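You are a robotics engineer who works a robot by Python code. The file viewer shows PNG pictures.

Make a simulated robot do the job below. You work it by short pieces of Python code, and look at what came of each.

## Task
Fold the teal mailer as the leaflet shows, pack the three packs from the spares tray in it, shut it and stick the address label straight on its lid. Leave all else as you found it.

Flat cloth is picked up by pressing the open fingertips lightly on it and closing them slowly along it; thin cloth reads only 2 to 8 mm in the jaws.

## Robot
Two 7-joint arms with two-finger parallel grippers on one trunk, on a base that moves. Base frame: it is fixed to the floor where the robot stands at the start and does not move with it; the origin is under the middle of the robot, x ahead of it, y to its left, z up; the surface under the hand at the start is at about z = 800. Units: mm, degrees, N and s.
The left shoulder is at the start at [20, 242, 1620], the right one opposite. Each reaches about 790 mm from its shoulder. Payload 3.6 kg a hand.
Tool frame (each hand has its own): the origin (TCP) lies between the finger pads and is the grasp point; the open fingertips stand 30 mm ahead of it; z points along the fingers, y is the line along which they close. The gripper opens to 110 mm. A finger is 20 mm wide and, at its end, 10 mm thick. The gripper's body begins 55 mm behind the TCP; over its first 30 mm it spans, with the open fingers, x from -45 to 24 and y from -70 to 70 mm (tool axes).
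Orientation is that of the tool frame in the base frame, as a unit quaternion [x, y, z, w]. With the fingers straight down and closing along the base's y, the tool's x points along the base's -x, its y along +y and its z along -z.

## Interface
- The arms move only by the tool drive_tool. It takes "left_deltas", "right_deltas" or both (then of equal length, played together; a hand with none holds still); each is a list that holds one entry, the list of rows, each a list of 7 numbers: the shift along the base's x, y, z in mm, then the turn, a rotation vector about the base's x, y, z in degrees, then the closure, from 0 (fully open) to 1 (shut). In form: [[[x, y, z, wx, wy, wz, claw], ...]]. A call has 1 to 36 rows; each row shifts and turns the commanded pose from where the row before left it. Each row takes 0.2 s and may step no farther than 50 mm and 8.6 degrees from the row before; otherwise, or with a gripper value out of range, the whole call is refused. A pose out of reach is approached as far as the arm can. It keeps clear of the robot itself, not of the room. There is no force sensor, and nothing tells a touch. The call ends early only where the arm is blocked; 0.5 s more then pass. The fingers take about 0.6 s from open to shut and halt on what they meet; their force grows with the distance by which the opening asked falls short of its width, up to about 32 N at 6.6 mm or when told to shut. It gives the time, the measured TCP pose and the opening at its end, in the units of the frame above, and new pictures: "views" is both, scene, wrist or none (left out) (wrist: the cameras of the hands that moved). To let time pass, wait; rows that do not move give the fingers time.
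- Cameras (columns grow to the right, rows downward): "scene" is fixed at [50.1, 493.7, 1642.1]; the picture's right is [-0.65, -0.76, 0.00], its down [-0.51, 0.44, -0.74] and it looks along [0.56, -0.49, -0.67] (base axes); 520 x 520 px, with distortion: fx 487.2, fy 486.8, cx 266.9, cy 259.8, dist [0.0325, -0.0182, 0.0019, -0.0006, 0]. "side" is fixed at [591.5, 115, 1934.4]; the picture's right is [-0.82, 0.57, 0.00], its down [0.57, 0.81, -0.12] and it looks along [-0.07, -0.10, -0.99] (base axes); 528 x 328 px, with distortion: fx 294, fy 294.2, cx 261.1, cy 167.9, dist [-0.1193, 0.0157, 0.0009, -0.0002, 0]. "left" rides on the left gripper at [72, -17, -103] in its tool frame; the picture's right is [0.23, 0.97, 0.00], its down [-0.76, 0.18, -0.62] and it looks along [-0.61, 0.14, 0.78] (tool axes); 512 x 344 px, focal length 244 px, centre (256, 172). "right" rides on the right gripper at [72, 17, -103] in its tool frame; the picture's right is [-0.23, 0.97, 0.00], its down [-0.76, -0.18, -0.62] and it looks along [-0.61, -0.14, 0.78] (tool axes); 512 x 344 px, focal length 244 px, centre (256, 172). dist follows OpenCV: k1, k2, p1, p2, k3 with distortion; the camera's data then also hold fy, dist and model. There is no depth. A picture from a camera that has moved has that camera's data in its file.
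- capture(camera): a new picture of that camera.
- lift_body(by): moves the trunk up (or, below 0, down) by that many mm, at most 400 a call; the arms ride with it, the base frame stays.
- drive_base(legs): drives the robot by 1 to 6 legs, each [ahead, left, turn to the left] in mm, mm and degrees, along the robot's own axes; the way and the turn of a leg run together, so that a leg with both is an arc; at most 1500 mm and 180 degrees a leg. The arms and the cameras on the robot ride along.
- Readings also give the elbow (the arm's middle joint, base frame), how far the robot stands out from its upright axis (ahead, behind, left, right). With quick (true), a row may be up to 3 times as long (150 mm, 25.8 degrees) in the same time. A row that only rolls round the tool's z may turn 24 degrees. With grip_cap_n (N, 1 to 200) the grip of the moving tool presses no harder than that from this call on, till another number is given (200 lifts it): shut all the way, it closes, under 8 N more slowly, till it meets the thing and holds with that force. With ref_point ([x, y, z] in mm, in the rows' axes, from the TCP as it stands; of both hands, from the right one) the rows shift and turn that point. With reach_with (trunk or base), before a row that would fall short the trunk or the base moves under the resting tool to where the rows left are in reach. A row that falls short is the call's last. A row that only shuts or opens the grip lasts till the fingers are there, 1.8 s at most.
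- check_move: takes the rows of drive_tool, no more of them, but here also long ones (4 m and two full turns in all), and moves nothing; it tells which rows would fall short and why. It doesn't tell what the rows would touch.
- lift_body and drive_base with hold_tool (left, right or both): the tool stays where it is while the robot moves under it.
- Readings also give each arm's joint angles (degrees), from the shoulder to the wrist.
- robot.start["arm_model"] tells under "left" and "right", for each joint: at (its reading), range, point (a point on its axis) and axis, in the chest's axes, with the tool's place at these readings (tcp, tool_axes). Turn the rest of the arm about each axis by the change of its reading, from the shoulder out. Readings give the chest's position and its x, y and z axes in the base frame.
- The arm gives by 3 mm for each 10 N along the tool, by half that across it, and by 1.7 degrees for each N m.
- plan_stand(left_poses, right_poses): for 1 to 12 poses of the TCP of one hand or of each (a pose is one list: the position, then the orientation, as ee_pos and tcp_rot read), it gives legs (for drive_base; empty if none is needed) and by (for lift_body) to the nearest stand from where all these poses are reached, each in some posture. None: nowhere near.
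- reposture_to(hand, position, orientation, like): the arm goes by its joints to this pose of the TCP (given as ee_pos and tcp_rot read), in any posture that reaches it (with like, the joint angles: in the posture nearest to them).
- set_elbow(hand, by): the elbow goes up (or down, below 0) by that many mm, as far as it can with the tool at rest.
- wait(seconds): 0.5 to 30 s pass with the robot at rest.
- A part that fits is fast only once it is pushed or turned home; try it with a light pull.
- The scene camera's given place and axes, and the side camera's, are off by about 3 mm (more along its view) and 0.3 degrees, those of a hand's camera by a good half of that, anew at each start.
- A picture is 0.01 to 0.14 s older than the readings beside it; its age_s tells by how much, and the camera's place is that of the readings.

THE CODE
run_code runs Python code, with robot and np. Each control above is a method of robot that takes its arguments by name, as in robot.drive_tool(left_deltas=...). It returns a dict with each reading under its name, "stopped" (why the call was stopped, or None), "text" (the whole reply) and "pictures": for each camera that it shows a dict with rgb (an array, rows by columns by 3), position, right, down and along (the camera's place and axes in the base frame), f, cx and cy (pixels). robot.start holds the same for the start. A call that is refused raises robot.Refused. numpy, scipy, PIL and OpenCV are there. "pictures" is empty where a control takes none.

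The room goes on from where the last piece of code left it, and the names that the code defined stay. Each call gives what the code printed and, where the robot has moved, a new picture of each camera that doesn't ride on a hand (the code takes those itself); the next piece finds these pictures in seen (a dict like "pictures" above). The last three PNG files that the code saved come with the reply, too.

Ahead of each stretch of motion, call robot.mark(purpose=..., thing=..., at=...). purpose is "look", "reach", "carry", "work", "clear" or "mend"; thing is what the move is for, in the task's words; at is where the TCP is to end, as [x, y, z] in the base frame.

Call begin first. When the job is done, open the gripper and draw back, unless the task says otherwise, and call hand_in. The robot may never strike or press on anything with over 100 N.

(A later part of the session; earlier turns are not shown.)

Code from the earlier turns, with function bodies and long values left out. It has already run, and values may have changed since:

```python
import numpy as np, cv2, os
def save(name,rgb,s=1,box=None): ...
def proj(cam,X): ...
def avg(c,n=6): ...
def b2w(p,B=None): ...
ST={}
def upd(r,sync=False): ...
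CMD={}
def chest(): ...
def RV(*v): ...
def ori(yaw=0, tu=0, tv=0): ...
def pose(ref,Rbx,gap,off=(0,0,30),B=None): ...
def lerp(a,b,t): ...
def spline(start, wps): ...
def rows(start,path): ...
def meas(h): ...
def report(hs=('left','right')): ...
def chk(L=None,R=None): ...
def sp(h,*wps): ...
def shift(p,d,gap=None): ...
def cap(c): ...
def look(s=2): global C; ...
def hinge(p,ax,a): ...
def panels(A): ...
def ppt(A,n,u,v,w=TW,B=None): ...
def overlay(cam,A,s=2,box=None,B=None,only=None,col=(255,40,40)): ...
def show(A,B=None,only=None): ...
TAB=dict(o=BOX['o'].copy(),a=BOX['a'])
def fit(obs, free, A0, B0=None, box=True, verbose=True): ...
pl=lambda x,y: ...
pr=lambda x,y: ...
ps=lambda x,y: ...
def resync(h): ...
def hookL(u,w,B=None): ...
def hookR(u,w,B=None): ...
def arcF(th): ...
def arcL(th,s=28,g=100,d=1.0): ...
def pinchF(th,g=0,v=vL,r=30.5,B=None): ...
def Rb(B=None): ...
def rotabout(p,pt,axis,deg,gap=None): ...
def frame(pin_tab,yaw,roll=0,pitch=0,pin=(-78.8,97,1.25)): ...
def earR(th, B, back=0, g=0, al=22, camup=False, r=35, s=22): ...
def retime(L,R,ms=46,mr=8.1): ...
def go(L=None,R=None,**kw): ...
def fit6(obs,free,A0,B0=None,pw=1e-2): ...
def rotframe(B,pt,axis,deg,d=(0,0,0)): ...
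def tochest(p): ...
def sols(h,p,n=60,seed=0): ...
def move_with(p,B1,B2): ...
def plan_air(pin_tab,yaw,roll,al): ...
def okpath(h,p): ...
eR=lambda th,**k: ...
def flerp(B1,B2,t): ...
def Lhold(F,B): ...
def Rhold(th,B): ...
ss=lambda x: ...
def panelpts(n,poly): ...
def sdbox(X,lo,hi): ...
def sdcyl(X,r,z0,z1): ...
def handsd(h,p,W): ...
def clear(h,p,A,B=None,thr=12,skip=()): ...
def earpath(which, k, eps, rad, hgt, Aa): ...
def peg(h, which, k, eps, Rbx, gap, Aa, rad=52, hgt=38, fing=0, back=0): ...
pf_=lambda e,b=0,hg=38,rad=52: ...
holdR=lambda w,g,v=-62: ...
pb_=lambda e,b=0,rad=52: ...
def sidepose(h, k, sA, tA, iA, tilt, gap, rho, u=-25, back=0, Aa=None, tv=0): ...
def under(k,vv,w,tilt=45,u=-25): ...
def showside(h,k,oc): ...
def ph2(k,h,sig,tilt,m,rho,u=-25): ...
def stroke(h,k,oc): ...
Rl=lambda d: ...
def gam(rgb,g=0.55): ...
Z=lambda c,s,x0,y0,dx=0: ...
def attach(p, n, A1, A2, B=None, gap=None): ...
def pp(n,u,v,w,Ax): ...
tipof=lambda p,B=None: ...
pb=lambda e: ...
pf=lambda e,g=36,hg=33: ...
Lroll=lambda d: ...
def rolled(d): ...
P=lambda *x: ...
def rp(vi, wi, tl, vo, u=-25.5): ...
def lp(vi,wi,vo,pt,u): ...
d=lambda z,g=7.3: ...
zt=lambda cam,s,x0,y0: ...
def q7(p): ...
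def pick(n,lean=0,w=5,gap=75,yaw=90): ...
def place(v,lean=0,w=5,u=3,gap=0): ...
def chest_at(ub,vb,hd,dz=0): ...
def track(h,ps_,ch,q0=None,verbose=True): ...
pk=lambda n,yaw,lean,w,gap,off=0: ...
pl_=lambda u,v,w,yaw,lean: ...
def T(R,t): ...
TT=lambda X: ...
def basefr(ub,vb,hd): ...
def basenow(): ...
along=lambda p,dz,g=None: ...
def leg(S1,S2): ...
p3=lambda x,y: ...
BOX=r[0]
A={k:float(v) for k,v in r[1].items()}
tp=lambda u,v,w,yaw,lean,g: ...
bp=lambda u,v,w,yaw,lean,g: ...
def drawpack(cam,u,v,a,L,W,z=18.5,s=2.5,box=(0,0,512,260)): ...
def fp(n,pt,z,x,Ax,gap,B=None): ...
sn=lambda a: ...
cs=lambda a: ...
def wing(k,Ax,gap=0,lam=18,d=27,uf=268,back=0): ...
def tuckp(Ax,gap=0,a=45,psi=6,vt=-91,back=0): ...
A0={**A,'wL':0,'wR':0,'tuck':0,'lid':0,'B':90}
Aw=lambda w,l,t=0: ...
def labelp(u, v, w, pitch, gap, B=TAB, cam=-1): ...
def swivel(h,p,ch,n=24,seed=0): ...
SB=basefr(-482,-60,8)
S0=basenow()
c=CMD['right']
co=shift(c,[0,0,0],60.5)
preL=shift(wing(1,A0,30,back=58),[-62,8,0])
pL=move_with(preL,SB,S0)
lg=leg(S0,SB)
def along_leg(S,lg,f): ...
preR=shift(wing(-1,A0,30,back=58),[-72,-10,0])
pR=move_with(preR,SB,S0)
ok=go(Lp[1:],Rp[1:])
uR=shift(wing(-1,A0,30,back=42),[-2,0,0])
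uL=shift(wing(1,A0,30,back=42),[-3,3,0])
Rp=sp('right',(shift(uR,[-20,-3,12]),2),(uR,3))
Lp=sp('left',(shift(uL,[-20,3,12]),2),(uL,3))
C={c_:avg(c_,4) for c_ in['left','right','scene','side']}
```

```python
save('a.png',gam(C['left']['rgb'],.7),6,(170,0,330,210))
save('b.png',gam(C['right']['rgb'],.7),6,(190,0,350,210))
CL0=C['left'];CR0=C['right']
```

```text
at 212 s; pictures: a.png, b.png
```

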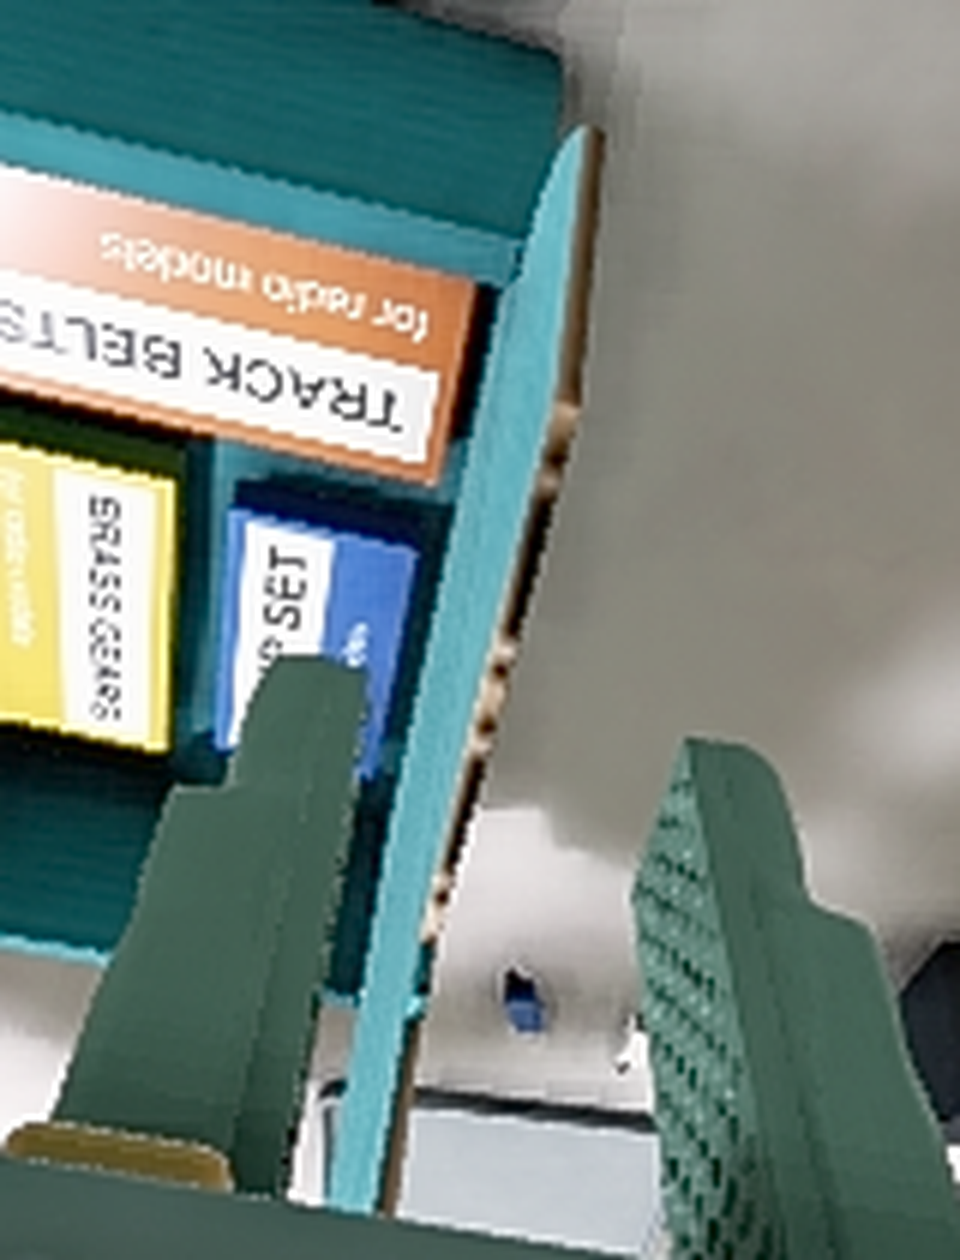

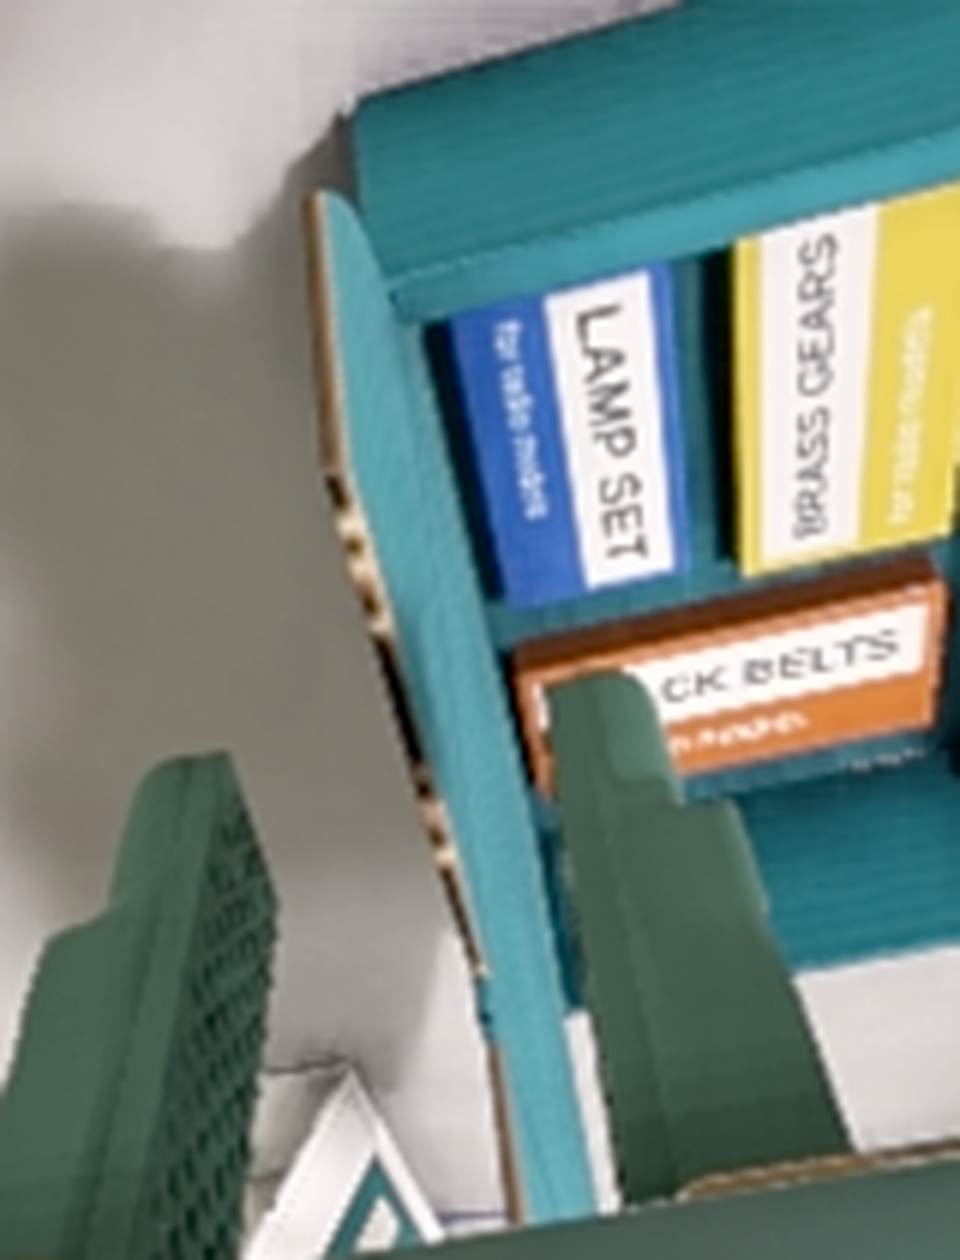

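```python
za=Z('left',6,170,0);zb=Z('right',6,190,0)
oLb=[(*za(568,412),'wL',277,176,1.25),(*za(430,945),'wL',300,113,1.25),(*za(562,60),'sL',78.5,122.7,0),(*za(520,240),'sL',78.5,195,0),(*pl(245,6),'F',-151.3,119.3,1.25),(*pl(353,377),'F',-151.3,-119.3,1.25),(*pl(392,310),'base',-77.5,-114.7)]
oRb=[(*zb(332,472),'wR',277,-176,1.25),(*zb(483,978),'wR',300,-113,1.25),(*zb(357,103),'sR',78.5,-122.7,0),(*zb(388,280),'sR',78.5,-195,0),(*pr(1027,20),'F',-151.3,-119.3,1.25),(*pr(928,380),'F',-151.3,119.3,1.25),(*pr(890,312),'base',-77.5,114.7)]
rl=fit(oLb,['F','lid','wL'],A0);rr=fit(oRb,['F','lid','wR'],A0)
rl6=fit6(oLb,['F','lid'],A0,None,0.05);rr6=fit6(oRb,['F','lid'],A0,None,0.05)
for h,z,pts in(('left',za,[((10,15.1,30),(688,738)),((-10,15.1,30),(632,895)),((10,-15.1,30),(362,662))]),('right',zb,[((10,-15.3,30),(230,752)),((-10,-15.3,30),(277,905)),((10,15.3,30),(545,688))])):
    m=meas(h)
    for P_,px in pts: print(h,P_,np.round(proj(C[h],m[0]+m[1]@np.array(P_,float))-z(*px)[1],1))
```

```text
box in table frame [ 30.6 -42.5] yaw 1.0 {'F': np.float64(85.4), 'lid': np.float64(0.7), 'wL': np.float64(-1.6)} res mm [[0.1, -0.5], [-0.1, 0.5], [-1.1, -0.7], [2.5, 0.8], [-0.7, 2.9], [0.2, 0.0], [-0.1, -4.9]]
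box in table frame [ 31.9 -40.1] yaw 0.46 {'F': np.float64(85.5), 'lid': np.float64(1.0), 'wR': np.float64(-2.4)} res mm [[-0.2, -0.5], [0.0, -0.0], [0.3, -1.4], [-1.7, 0.7], [0.4, 3.3], [0.4, 1.4], [0.4, -2.3]]
o [ 31.5 -42.    3.2] yaw,roll,pitch [1.1 1.  2.1] {'F': 87.1, 'lid': -2.4} res [[-0.7, -2.8], [0.7, 1.1], [-0.6, 0.6], [0.6, 0.5], [-0.1, 0.4], [-0.2, 1.0], [0.2, -3.2]]
o [ 32.7 -40.4   1.8] yaw,roll,pitch [ 0.5 -0.7  2. ] {'F': 86.9, 'lid': -2.1} res [[1.2, -2.1], [-1.2, 0.9], [-0.3, -0.2], [0.1, 0.6], [-0.2, 0.8], [0.8, 1.0], [-0.3, -2.1]]
left (10, 15.1, 30) [ 0.3 -3.7]
left (-10, 15.1, 30) [ 0.3 -2.4]
left (10, -15.1, 30) [ 4.9 -1.9]
right (10, -15.3, 30) [-0.3 -0.3]
right (-10, -15.3, 30) [1.  1.2]
right (10, 15.3, 30) [-2.7 -0.4]
at 212 s; pictures: none, as the robot has not moved
```

```python
import inspect
print(BOX, TAB); print(A0); print(A)
look()
show(A0,BOX)
```

```text
{'o': array([ 551.11928135, -183.80671792,  800.        ]), 'a': np.float64(8.282278202571627)} {'o': array([ 511.15073982, -144.86721123,  800.        ]), 'a': 8.1}
{'F': 86.47533821640785, 'B': 90, 'lid': 0, 'eBR': 91.88383773665832, 'eFR': 90.0, 'eFL': 90.0, 'eBL': 90.0, 'sL': 90.0, 'tL': 82.0, 'iL': 98.0, 'sR': 89.95633393732348, 'tR': 90.0, 'iR': 90.0, 'wL': 0, 'wR': 0, 'tuck': 0}
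{'F': 86.47533821640785, 'B': 89.98015498381032, 'lid': 0.3899925120162112, 'eBR': 91.88383773665832, 'eFR': 90.0, 'eFL': 90.0, 'eBL': 90.0, 'sL': 90.0, 'tL': 82.0, 'iL': 98.0, 'sR': 89.95633393732348, 'tR': 90.0, 'iR': 90.0}
at 212 s; pictures: a.png, b.png, c.png
```

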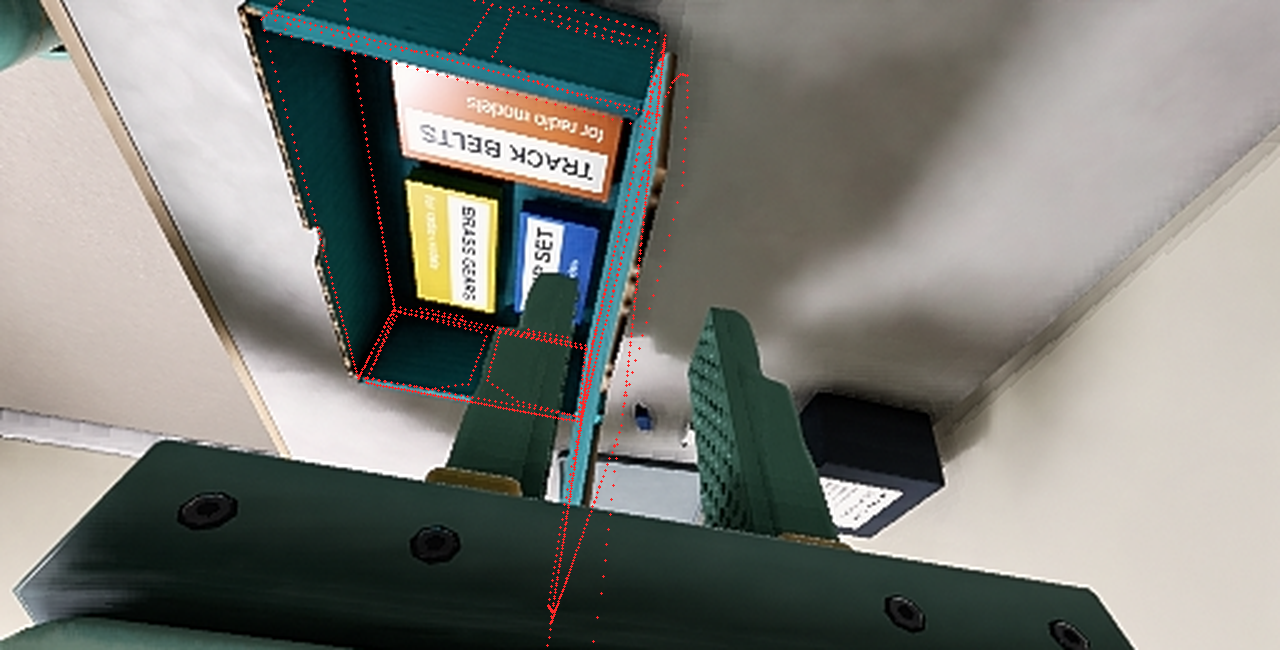

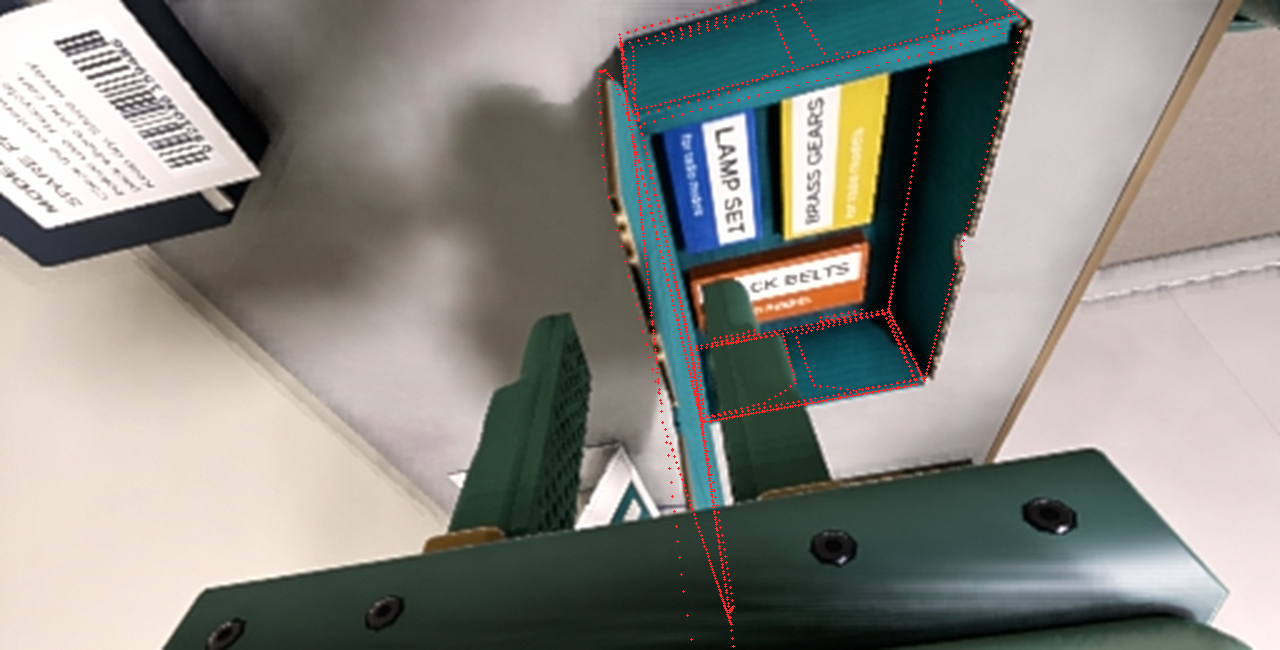

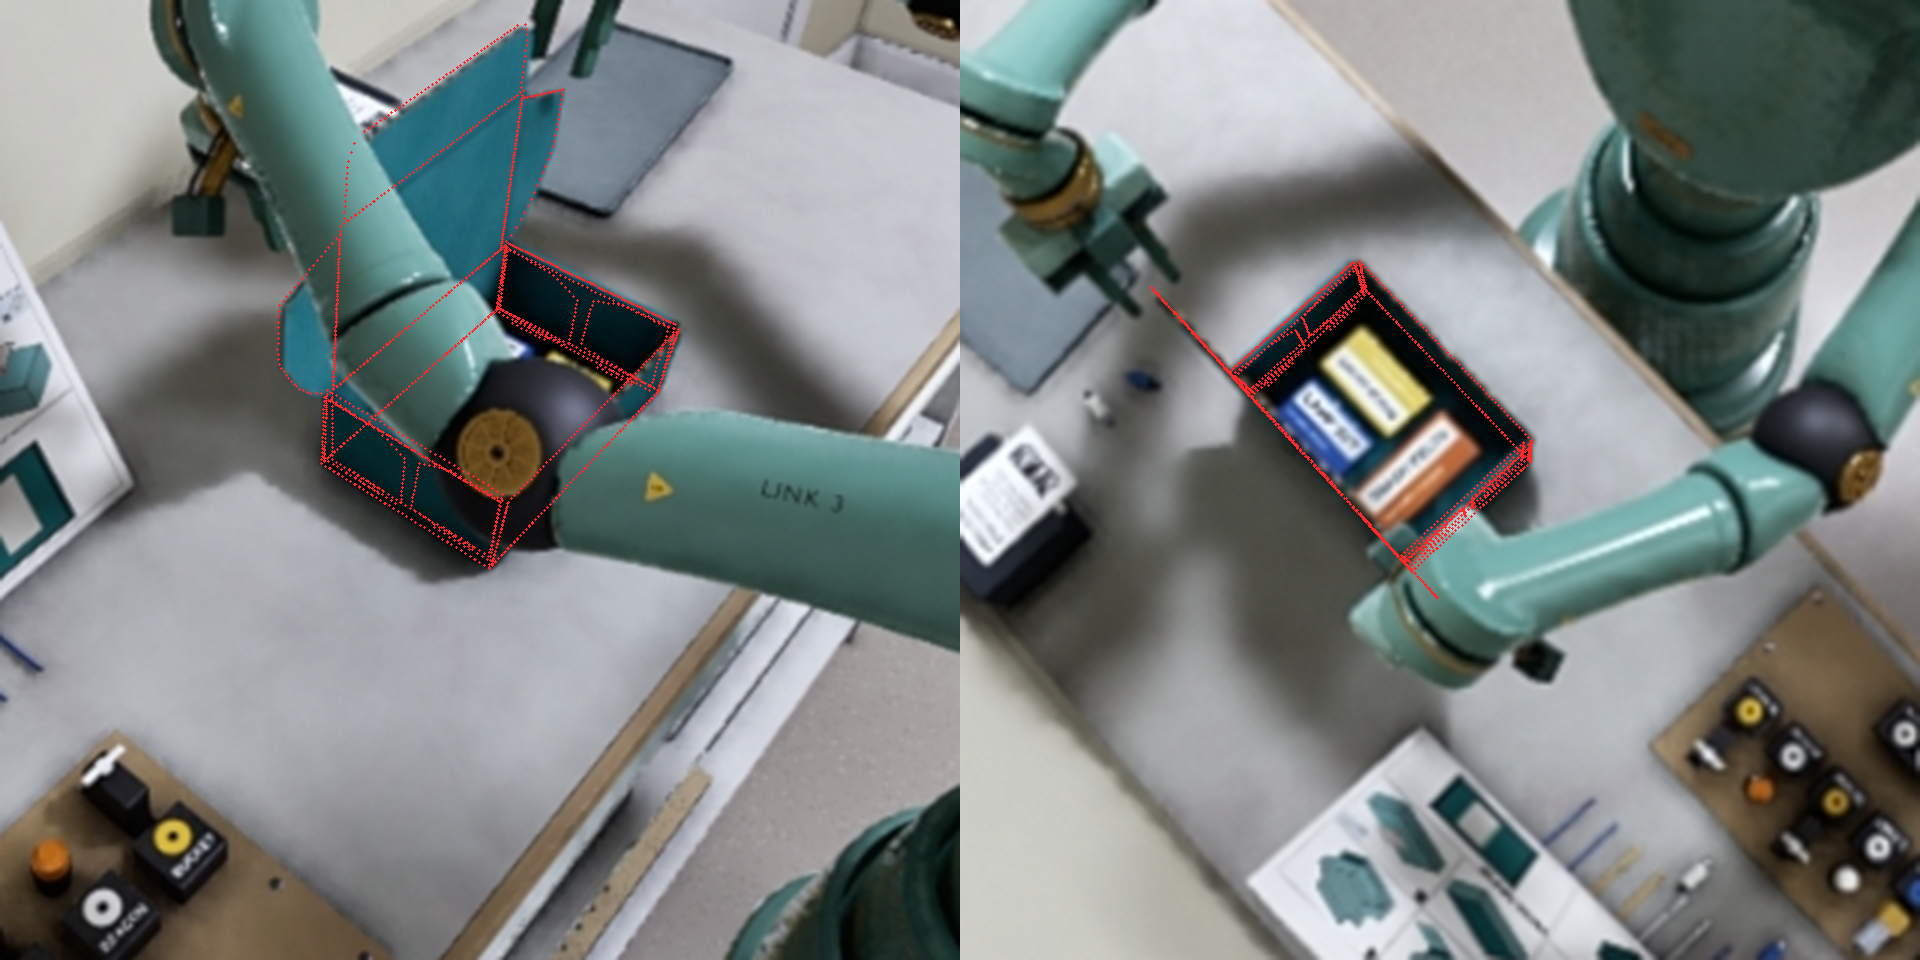

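```python
np.set_printoptions(precision=2,suppress=True)
def desc(p,B=None):
    B=B or BOX
    Rm=p[1].as_matrix() if hasattr(p[1],'as_matrix') else p[1]
    Rbm=Rb(B); Rbm=Rbm.as_matrix() if hasattr(Rbm,'as_matrix') else Rbm
    M=Rbm.T@Rm
    return f"tip {tipof(p,B)} x{M[:,0]} y{M[:,1]} z{M[:,2]} claw {p[2]:.3f}"
print(type(CMD), CMD.keys())
for h in ['left','right']: print(h,desc(CMD[h]))
for k in (1,-1):
    for Ax in [A0,Aw(45,0),Aw(93,0),Aw(93,60)]:
        print(k,desc(wing(k,Ax)))
print(Aw(93,60))
print(rl,rr)
report()
import dis
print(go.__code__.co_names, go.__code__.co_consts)
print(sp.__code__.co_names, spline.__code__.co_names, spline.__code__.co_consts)
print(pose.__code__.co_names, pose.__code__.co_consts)
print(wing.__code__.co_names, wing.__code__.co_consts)
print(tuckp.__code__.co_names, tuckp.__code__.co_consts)
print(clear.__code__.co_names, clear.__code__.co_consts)
```

```text
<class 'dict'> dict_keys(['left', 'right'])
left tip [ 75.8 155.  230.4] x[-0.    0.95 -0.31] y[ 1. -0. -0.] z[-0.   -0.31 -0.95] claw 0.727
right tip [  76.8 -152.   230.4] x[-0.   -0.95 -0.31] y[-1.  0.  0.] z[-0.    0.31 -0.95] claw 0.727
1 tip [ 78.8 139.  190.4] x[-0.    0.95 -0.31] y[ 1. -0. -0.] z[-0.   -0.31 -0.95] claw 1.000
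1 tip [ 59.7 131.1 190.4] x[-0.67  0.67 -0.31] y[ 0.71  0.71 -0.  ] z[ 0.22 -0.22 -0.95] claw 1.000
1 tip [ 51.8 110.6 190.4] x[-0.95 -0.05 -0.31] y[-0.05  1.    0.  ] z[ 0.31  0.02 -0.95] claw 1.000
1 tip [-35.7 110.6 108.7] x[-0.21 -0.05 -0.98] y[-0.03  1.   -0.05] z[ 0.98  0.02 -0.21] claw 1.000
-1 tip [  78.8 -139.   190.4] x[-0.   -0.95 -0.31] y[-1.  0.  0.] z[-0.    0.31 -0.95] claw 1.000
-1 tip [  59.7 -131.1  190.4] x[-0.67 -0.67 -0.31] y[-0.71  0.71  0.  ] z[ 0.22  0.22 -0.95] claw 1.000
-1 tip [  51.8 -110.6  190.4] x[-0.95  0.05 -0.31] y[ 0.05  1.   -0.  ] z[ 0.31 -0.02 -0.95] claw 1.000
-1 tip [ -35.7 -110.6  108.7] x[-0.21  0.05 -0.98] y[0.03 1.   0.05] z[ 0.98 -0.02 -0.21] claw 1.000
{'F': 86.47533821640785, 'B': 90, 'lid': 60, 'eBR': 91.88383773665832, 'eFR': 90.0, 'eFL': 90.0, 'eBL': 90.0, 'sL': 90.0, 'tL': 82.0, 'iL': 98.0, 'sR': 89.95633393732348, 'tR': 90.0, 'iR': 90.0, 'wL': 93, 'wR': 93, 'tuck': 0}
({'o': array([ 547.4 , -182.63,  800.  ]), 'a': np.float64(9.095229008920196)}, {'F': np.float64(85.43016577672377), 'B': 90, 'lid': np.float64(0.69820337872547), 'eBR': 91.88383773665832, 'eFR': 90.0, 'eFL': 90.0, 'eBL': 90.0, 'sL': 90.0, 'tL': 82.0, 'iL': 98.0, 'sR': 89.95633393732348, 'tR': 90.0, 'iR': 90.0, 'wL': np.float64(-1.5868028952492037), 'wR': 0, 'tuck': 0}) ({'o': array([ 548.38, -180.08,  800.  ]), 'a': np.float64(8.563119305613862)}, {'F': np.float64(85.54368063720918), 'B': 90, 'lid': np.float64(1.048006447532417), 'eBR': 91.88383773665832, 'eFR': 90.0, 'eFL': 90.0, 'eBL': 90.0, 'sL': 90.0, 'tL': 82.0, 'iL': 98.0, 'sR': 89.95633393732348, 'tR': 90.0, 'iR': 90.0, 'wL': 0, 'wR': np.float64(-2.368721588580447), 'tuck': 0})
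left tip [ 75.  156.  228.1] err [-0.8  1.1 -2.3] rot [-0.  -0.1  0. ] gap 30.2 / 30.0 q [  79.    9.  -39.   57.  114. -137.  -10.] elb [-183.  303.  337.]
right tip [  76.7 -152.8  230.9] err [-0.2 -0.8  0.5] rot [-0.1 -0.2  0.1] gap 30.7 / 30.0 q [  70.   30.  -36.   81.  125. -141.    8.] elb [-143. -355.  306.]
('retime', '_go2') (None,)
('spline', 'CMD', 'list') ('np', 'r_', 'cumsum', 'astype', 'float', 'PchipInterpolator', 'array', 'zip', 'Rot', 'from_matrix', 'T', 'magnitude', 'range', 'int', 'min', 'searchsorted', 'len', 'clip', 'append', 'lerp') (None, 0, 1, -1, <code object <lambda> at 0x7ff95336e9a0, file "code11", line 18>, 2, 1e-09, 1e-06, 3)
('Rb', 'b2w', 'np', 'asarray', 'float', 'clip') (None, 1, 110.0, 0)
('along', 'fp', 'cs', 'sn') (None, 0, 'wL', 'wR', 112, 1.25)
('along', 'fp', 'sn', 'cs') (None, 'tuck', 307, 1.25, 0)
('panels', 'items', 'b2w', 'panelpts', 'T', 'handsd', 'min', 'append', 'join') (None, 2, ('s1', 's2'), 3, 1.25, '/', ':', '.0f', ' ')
at 212 s; pictures: none, as the robot has not moved
```

```python
BOXold=dict(BOX)
o=(rl[0]['o']+rr[0]['o'])/2; a=(rl[0]['a']+rr[0]['a'])/2
BOX={'o':o,'a':a}; BOX['o']=b2w([0,0.7,0],BOX)
print(TT(BOX['o']),BOX['a']-TAB['a'])
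Ag=Aw(-2,0.85)
gL=wing(1,Ag,gap=24); gR=wing(-1,Ag,gap=24)
print(desc(CMD['left']),'\n',desc(gL),'\n',desc(CMD['right']),'\n',desc(gR))
L=sp('left',(gL,3))+[wing(1,Ag,gap=0)]*1
R=sp('right',(gR,3))+[wing(-1,Ag,gap=0)]*1
print(chk(L,R))
```

```text
[ 31.2 -40.6   0. ] 0.72917415726703
tip [ 80.1 150.6 230.4] x[ 0.01  0.95 -0.31] y[ 1.   -0.01 -0.  ] z[-0.   -0.31 -0.95] claw 0.727 
 tip [ 78.  139.  190.5] x[ 0.04  0.95 -0.31] y[ 1.   -0.03  0.01] z[ 0.   -0.31 -0.95] claw 0.782 
 tip [  78.2 -156.3  230.4] x[-0.01 -0.95 -0.31] y[-1.    0.01  0.  ] z[ 0.    0.31 -0.95] claw 0.727 
 tip [  78.  -139.   190.5] x[ 0.04 -0.95 -0.31] y[-1.   -0.03 -0.01] z[ 0.    0.31 -0.95] claw 0.782
left 4 max step 20.1 0.8
right 4 max step 21.0 1.3
every row is in reach
None
at 212 s; pictures: scene, side
```

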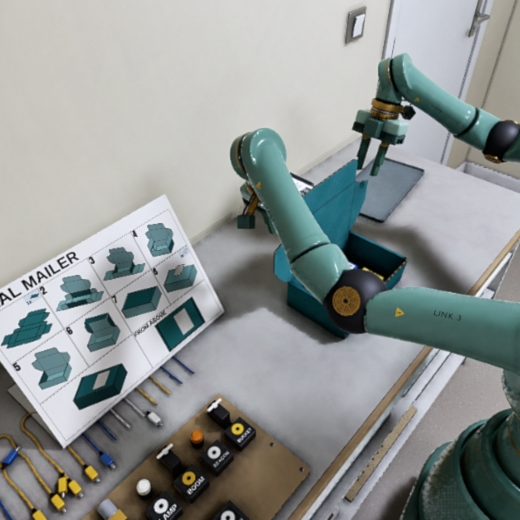

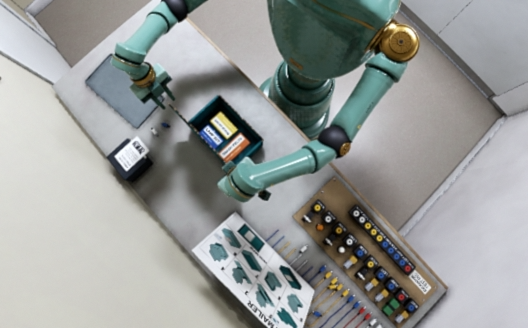

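```python
robot.mark(purpose="reach",thing="the mailer lid's two wings",at=[float(x) for x in gL[0]])
go(L,R,grip_cap_n=200)
report(); look(); show(Ag,BOX)
```

```text
left tip [ 78.9 139.7 191.8] err [0.9 0.7 1.3] rot [-0.  -0.   0.2] gap 1.5 / 0.0 q [  74.    7.  -37.   58.  106. -133.  -16.] elb [-183.  291.  310.]
right tip [  76.7 -141.8  187. ] err [-1.3 -2.7 -3.4] rot [-0.2  0.1 -0. ] gap 1.9 / 0.0 q [  64.   27.  -34.   81.  117. -137.    1.] elb [-151. -341.  274.]
left tip [ 78.9 139.7 191.8] err [0.9 0.7 1.3] rot [-0.  -0.   0.2] gap 1.5 / 0.0 q [  74.    7.  -37.   58.  106. -133.  -16.] elb [-183.  291.  310.]
right tip [  76.7 -141.8  187. ] err [-1.3 -2.7 -3.4] rot [-0.2  0.1 -0. ] gap 1.9 / 0.0 q [  64.   27.  -34.   81.  117. -137.    1.] elb [-151. -341.  274.]
at 214 s; pictures: scene, side, a.png, b.png, c.png
```

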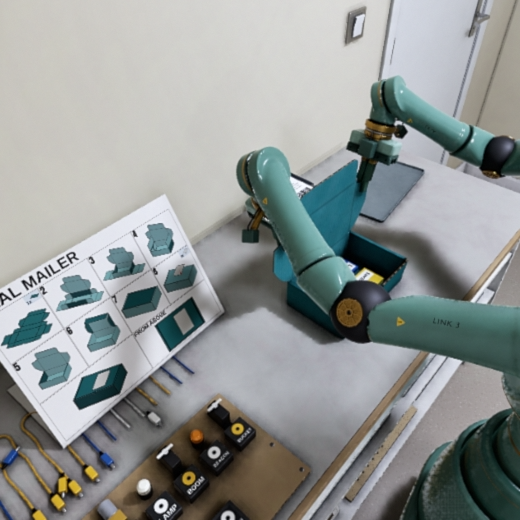

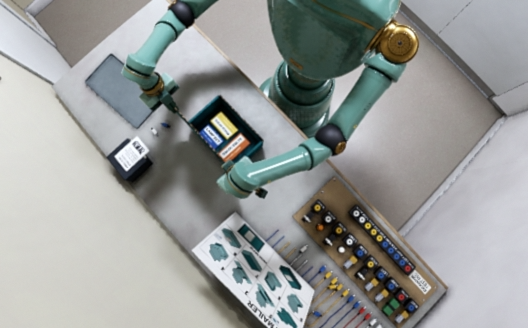

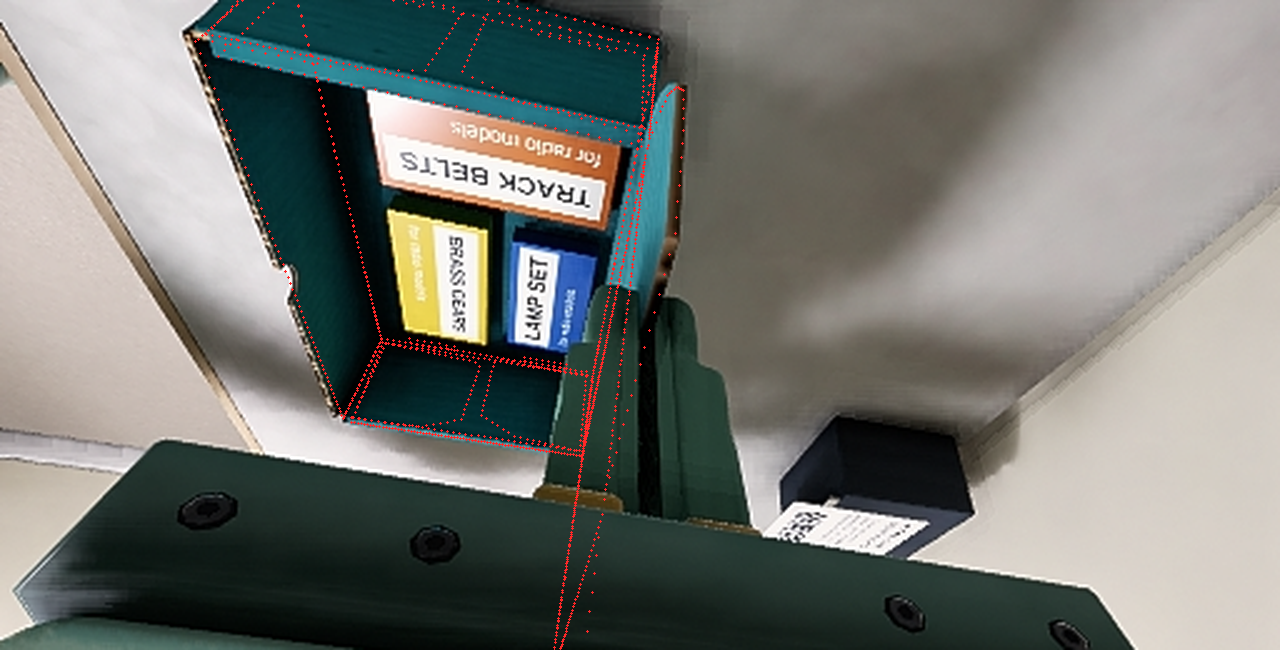

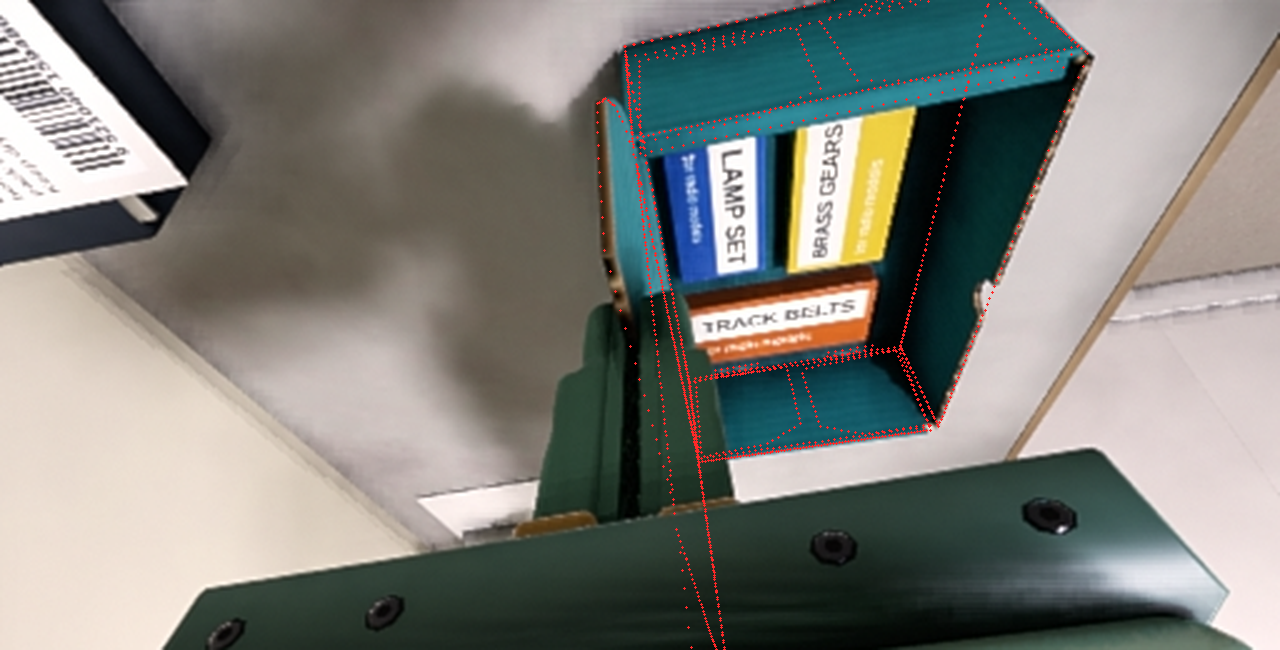

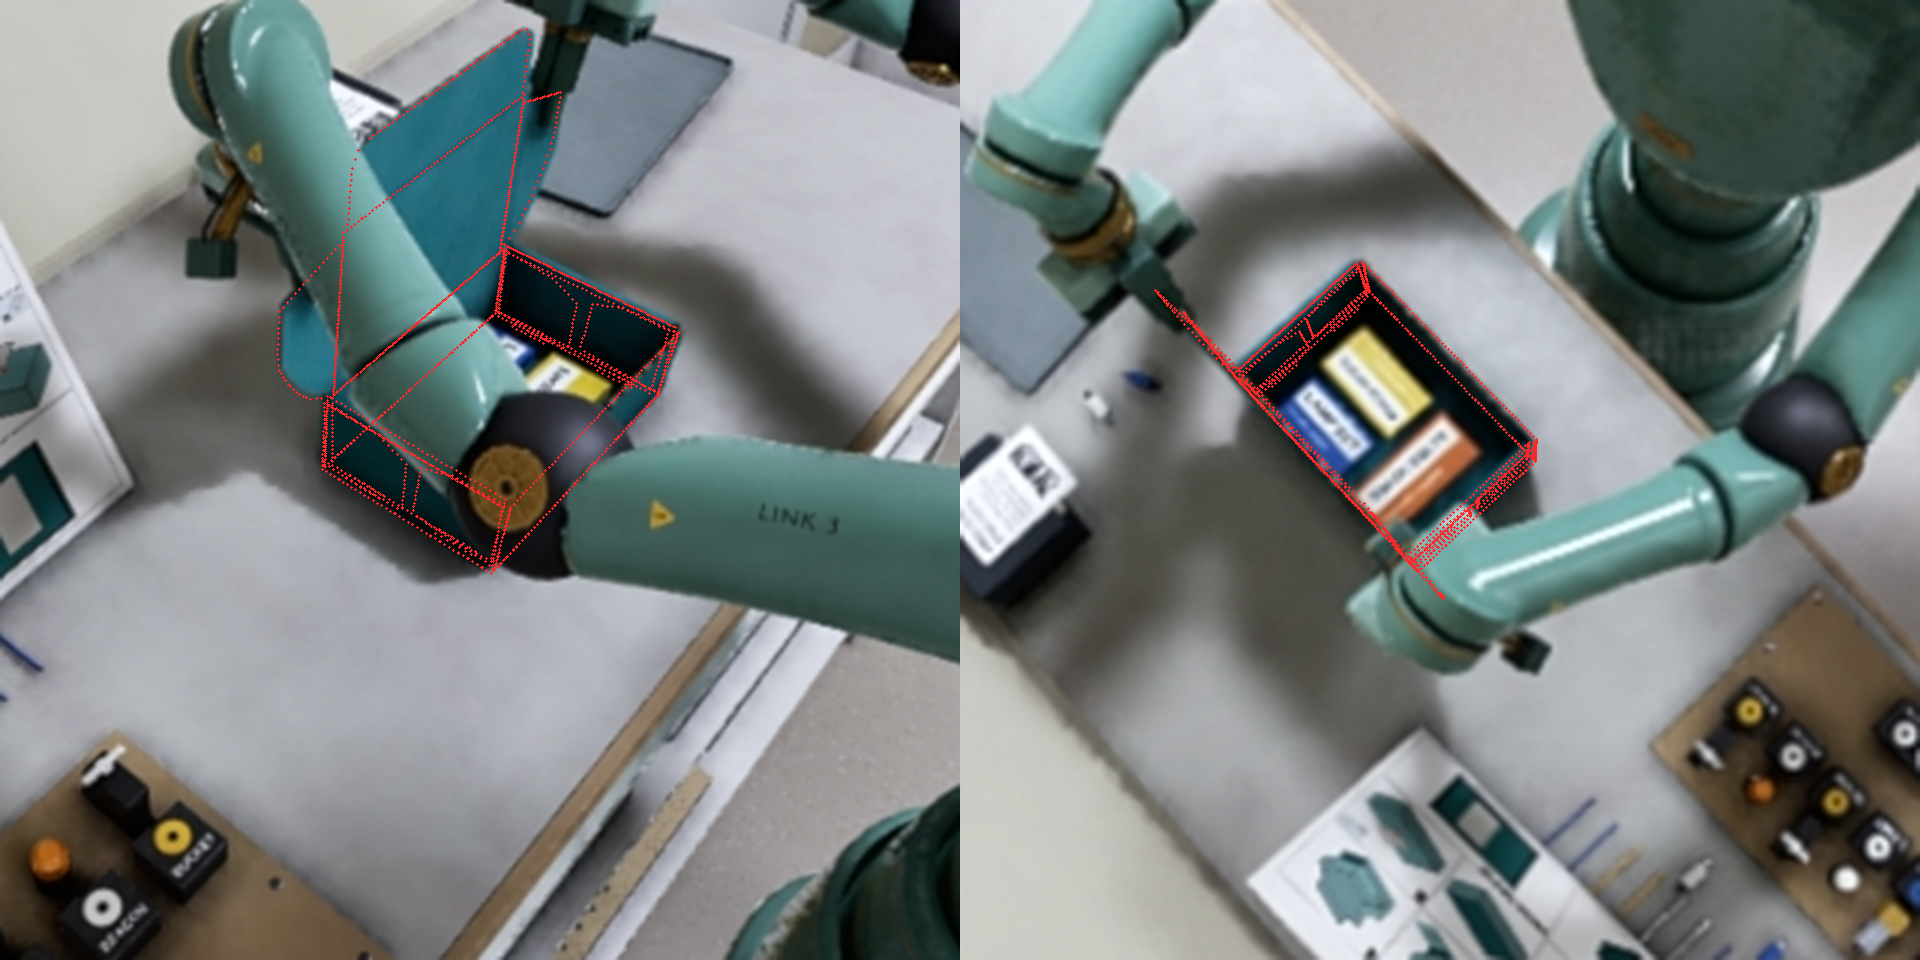

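```python
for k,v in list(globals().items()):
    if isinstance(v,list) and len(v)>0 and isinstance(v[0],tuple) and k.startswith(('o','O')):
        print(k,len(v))
def shortobs(o):
    out=[]
    for e in o:
        out.append(tuple((('cam' if isinstance(x,dict) else (shortobs([x])[0] if isinstance(x,tuple) else x))) for x in e))
    return out
for k in ['oL','oR','obsL','obsR','obs']:
    if k in globals(): print(k,shortobs(globals()[k]))
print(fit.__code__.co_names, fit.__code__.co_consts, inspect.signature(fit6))
print({k:type(v) for k,v in ST.items()})
print(pl(100,100)[1:] if True else 0)
save('a.png',C['left']['rgb'],2.5); save('b.png',C['right']['rgb'],2.5)
```

```text
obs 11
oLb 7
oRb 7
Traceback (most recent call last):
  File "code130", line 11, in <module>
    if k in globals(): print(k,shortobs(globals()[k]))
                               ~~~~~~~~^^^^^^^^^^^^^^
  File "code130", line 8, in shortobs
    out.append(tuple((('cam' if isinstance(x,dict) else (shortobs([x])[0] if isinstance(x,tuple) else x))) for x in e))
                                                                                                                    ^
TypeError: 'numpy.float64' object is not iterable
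at 214 s; pictures: none, as the robot has not moved
```

```python
def so(x):
    if isinstance(x,dict): return 'cam'
    if isinstance(x,(tuple,list)): return type(x)(so(y) for y in x)
    if isinstance(x,(float,np.floating)): return round(float(x),1)
    return x
print(so(oLb)); print(so(oRb))
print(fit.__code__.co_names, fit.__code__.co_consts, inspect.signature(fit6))
print({k:type(v) for k,v in ST.items()})
print(so(pl(100,100)))
save('a.png',C['left']['rgb'],2.5); save('b.png',C['right']['rgb'],2.5)
```

```text
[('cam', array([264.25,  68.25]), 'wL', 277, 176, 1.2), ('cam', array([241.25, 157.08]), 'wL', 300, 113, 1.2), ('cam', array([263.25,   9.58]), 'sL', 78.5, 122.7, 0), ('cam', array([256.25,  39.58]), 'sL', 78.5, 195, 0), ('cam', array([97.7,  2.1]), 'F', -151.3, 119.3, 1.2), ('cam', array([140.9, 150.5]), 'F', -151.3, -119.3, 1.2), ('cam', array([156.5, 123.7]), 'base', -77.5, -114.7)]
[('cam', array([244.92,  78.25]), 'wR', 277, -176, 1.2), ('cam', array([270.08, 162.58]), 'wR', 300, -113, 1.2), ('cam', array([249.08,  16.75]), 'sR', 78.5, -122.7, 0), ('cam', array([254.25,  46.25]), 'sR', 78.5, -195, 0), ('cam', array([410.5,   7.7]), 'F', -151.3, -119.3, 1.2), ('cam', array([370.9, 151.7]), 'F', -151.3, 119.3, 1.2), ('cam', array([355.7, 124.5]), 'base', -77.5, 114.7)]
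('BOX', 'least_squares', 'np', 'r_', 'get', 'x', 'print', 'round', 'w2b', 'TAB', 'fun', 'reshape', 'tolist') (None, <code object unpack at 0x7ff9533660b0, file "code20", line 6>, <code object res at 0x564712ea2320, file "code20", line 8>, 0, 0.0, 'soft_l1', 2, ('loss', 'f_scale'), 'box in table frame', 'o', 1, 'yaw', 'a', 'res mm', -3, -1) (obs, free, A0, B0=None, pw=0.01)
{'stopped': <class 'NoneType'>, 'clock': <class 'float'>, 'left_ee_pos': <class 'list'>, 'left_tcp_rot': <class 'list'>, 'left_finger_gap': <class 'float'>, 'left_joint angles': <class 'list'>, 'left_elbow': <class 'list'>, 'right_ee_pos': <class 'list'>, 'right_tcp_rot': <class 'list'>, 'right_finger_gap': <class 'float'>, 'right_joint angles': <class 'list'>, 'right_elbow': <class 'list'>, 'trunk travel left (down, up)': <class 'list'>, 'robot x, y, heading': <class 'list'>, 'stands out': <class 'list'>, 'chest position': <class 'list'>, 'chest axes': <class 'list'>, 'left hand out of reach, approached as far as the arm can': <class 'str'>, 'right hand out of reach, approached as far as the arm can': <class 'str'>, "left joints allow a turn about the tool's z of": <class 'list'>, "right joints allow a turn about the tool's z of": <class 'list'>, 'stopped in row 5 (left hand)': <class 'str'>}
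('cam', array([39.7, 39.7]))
at 214 s; pictures: a.png, b.png
```

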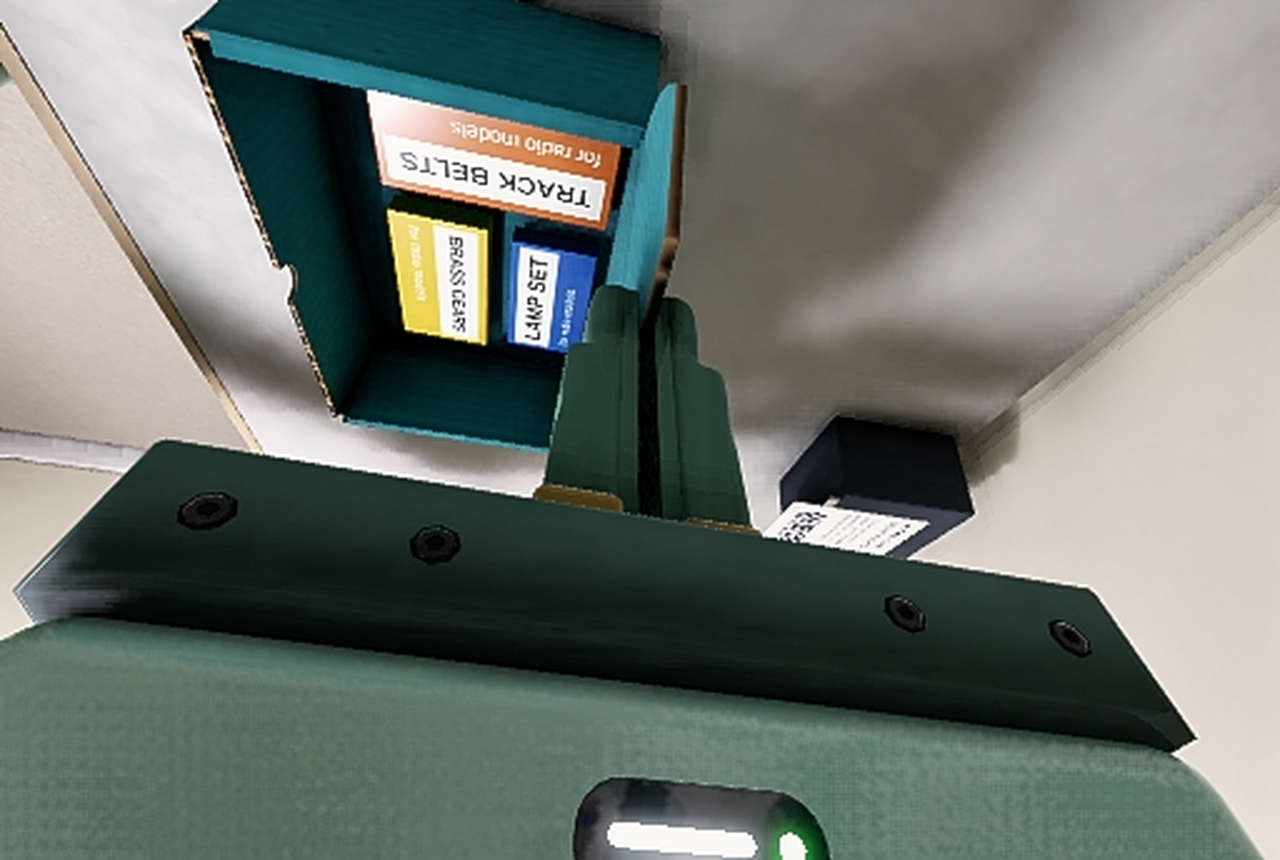

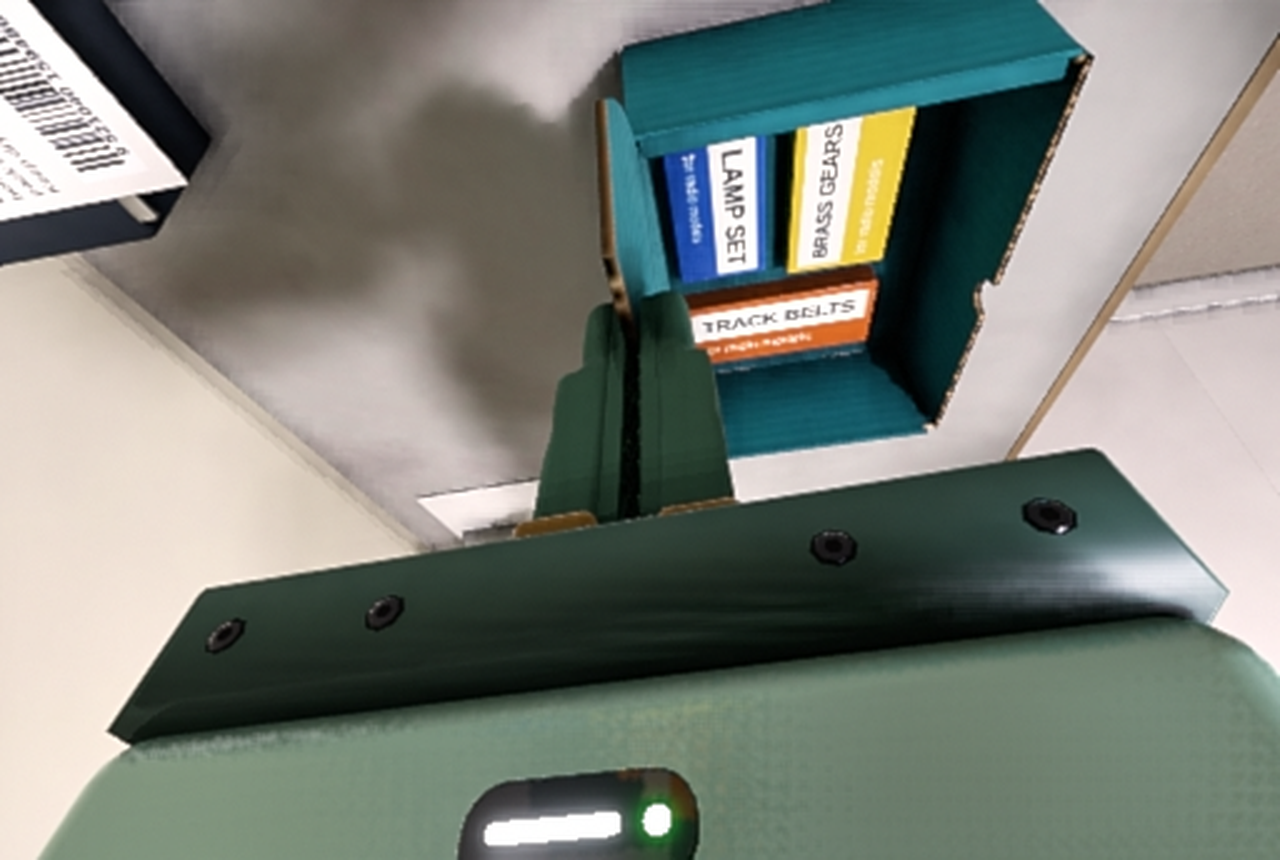

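```python
oLc=[(*pl(661,38),'sL',78.5,122.7,0),(*pl(186,33),'F',-151.3,119.3,1.2),(*pl(336,416),'F',-151.3,-119.3,1.2),(*pl(672,243),'wL',277,176,1.2),(*pl(195,30),'sL',-78.5,195,0)]
oRc=[(*pr(623,47),'sR',78.5,-122.7,0),(*pr(1088,58),'F',-151.3,-119.3,1.2),(*pr(936,426),'F',-151.3,119.3,1.2),(*pr(612,263),'wR',277,-176,1.2),(*pr(1077,54),'sR',-78.5,-195,0)]
Af=dict(Ag); Af['F']=85.5
def res(obs,Ax,B):
    out=[]
    for o in obs:
        cam,px,n=o[:3]; pt=list(o[3:])+[2.5]*(6-len(o))
        X=b2w(pp(n,pt[0],pt[1],pt[2],Ax),B)
        out.append(np.round(np.ravel(proj(cam,X))[:2]-px,1).tolist())
    return out
try:
    print('prevL',res(oLb,Af,BOX)); print('nowL ',res(oLc,Af,BOX))
    print('prevR',res(oRb,Af,BOX)); print('nowR ',res(oRc,Af,BOX))
except Exception as e: print(e)
print(pp('wL',277,176,1.2,Af))
print(ST['chest position'],ST['chest axes'],ST['robot x, y, heading'])
print(C['left']['position'],C['right']['position'])
```

```text
prevL [[3.5, -2.5], [1.2, -0.3], [0.4, -1.7], [3.8, -0.4], [-0.1, 0.7], [0.0, -0.7], [-0.1, -3.3]]
nowL  [[-1.1, -1.0], [2.2, 2.8], [1.9, 0.7], [1.4, -3.9], [3.8, -0.1]]
prevR [[-0.6, -1.0], [-0.5, -0.0], [0.3, -1.2], [-1.5, 0.5], [0.8, 2.3], [1.0, 0.4], [0.9, -1.6]]
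nowR  [[0.4, -1.5], [1.3, -2.2], [1.6, -0.2], [-3.3, -5.1], [0.5, -4.8]]
[ 79.22 175.96 199.47]
[88.7, -261.4, 1212.7] [[0.9544, 0.2707, -0.1257], [-0.2729, 0.962, 0.0001], [0.1209, 0.0342, 0.9921]] [42.7, -269.5, 15.7]
[ 572.5   77.1 1096.4] [ 648.7 -420.1 1093.3]
at 214 s; pictures: none, as the robot has not moved
```

```python
def ease(n):
    s=np.linspace(0,1,n+1)[1:]
    return 0.6*s+0.4*(0.5-0.5*np.cos(np.pi*s))
As=[Aw(-2+96*s,0.85) for s in ease(14)]
L=[wing(1,a_) for a_ in As]; R=[wing(-1,a_) for a_ in As]
print(chk(L,R))
robot.mark(purpose="work",thing="fold the mailer lid's two wings",at=[float(x) for x in L[-1][0]])
go(L,R)
A1=As[-1]
look(); show(A1,BOX)
```

```text
left 14 max step 5.3 8.4
right 14 max step 5.3 8.4
every row is in reach
None
left tip [ 48.3 108.8 191.4] err [-1.9 -1.1  1.4] rot [-0.4 -0.  -0.2] gap 1.6 / 0.0 q [  71.   12.  -55.   88.   92. -132.  101.] elb [-199.  306.  292.]
right tip [  50.3 -111.1  189.9] err [ 0.1 -0.9 -0.1] rot [-0.2 -0.1  0.4] gap 1.9 / 0.0 q [  71.   30.  -58.  103.  101. -134.  116.] elb [-142. -350.  300.]
at 217 s; pictures: scene, side, a.png, b.png, c.png
```

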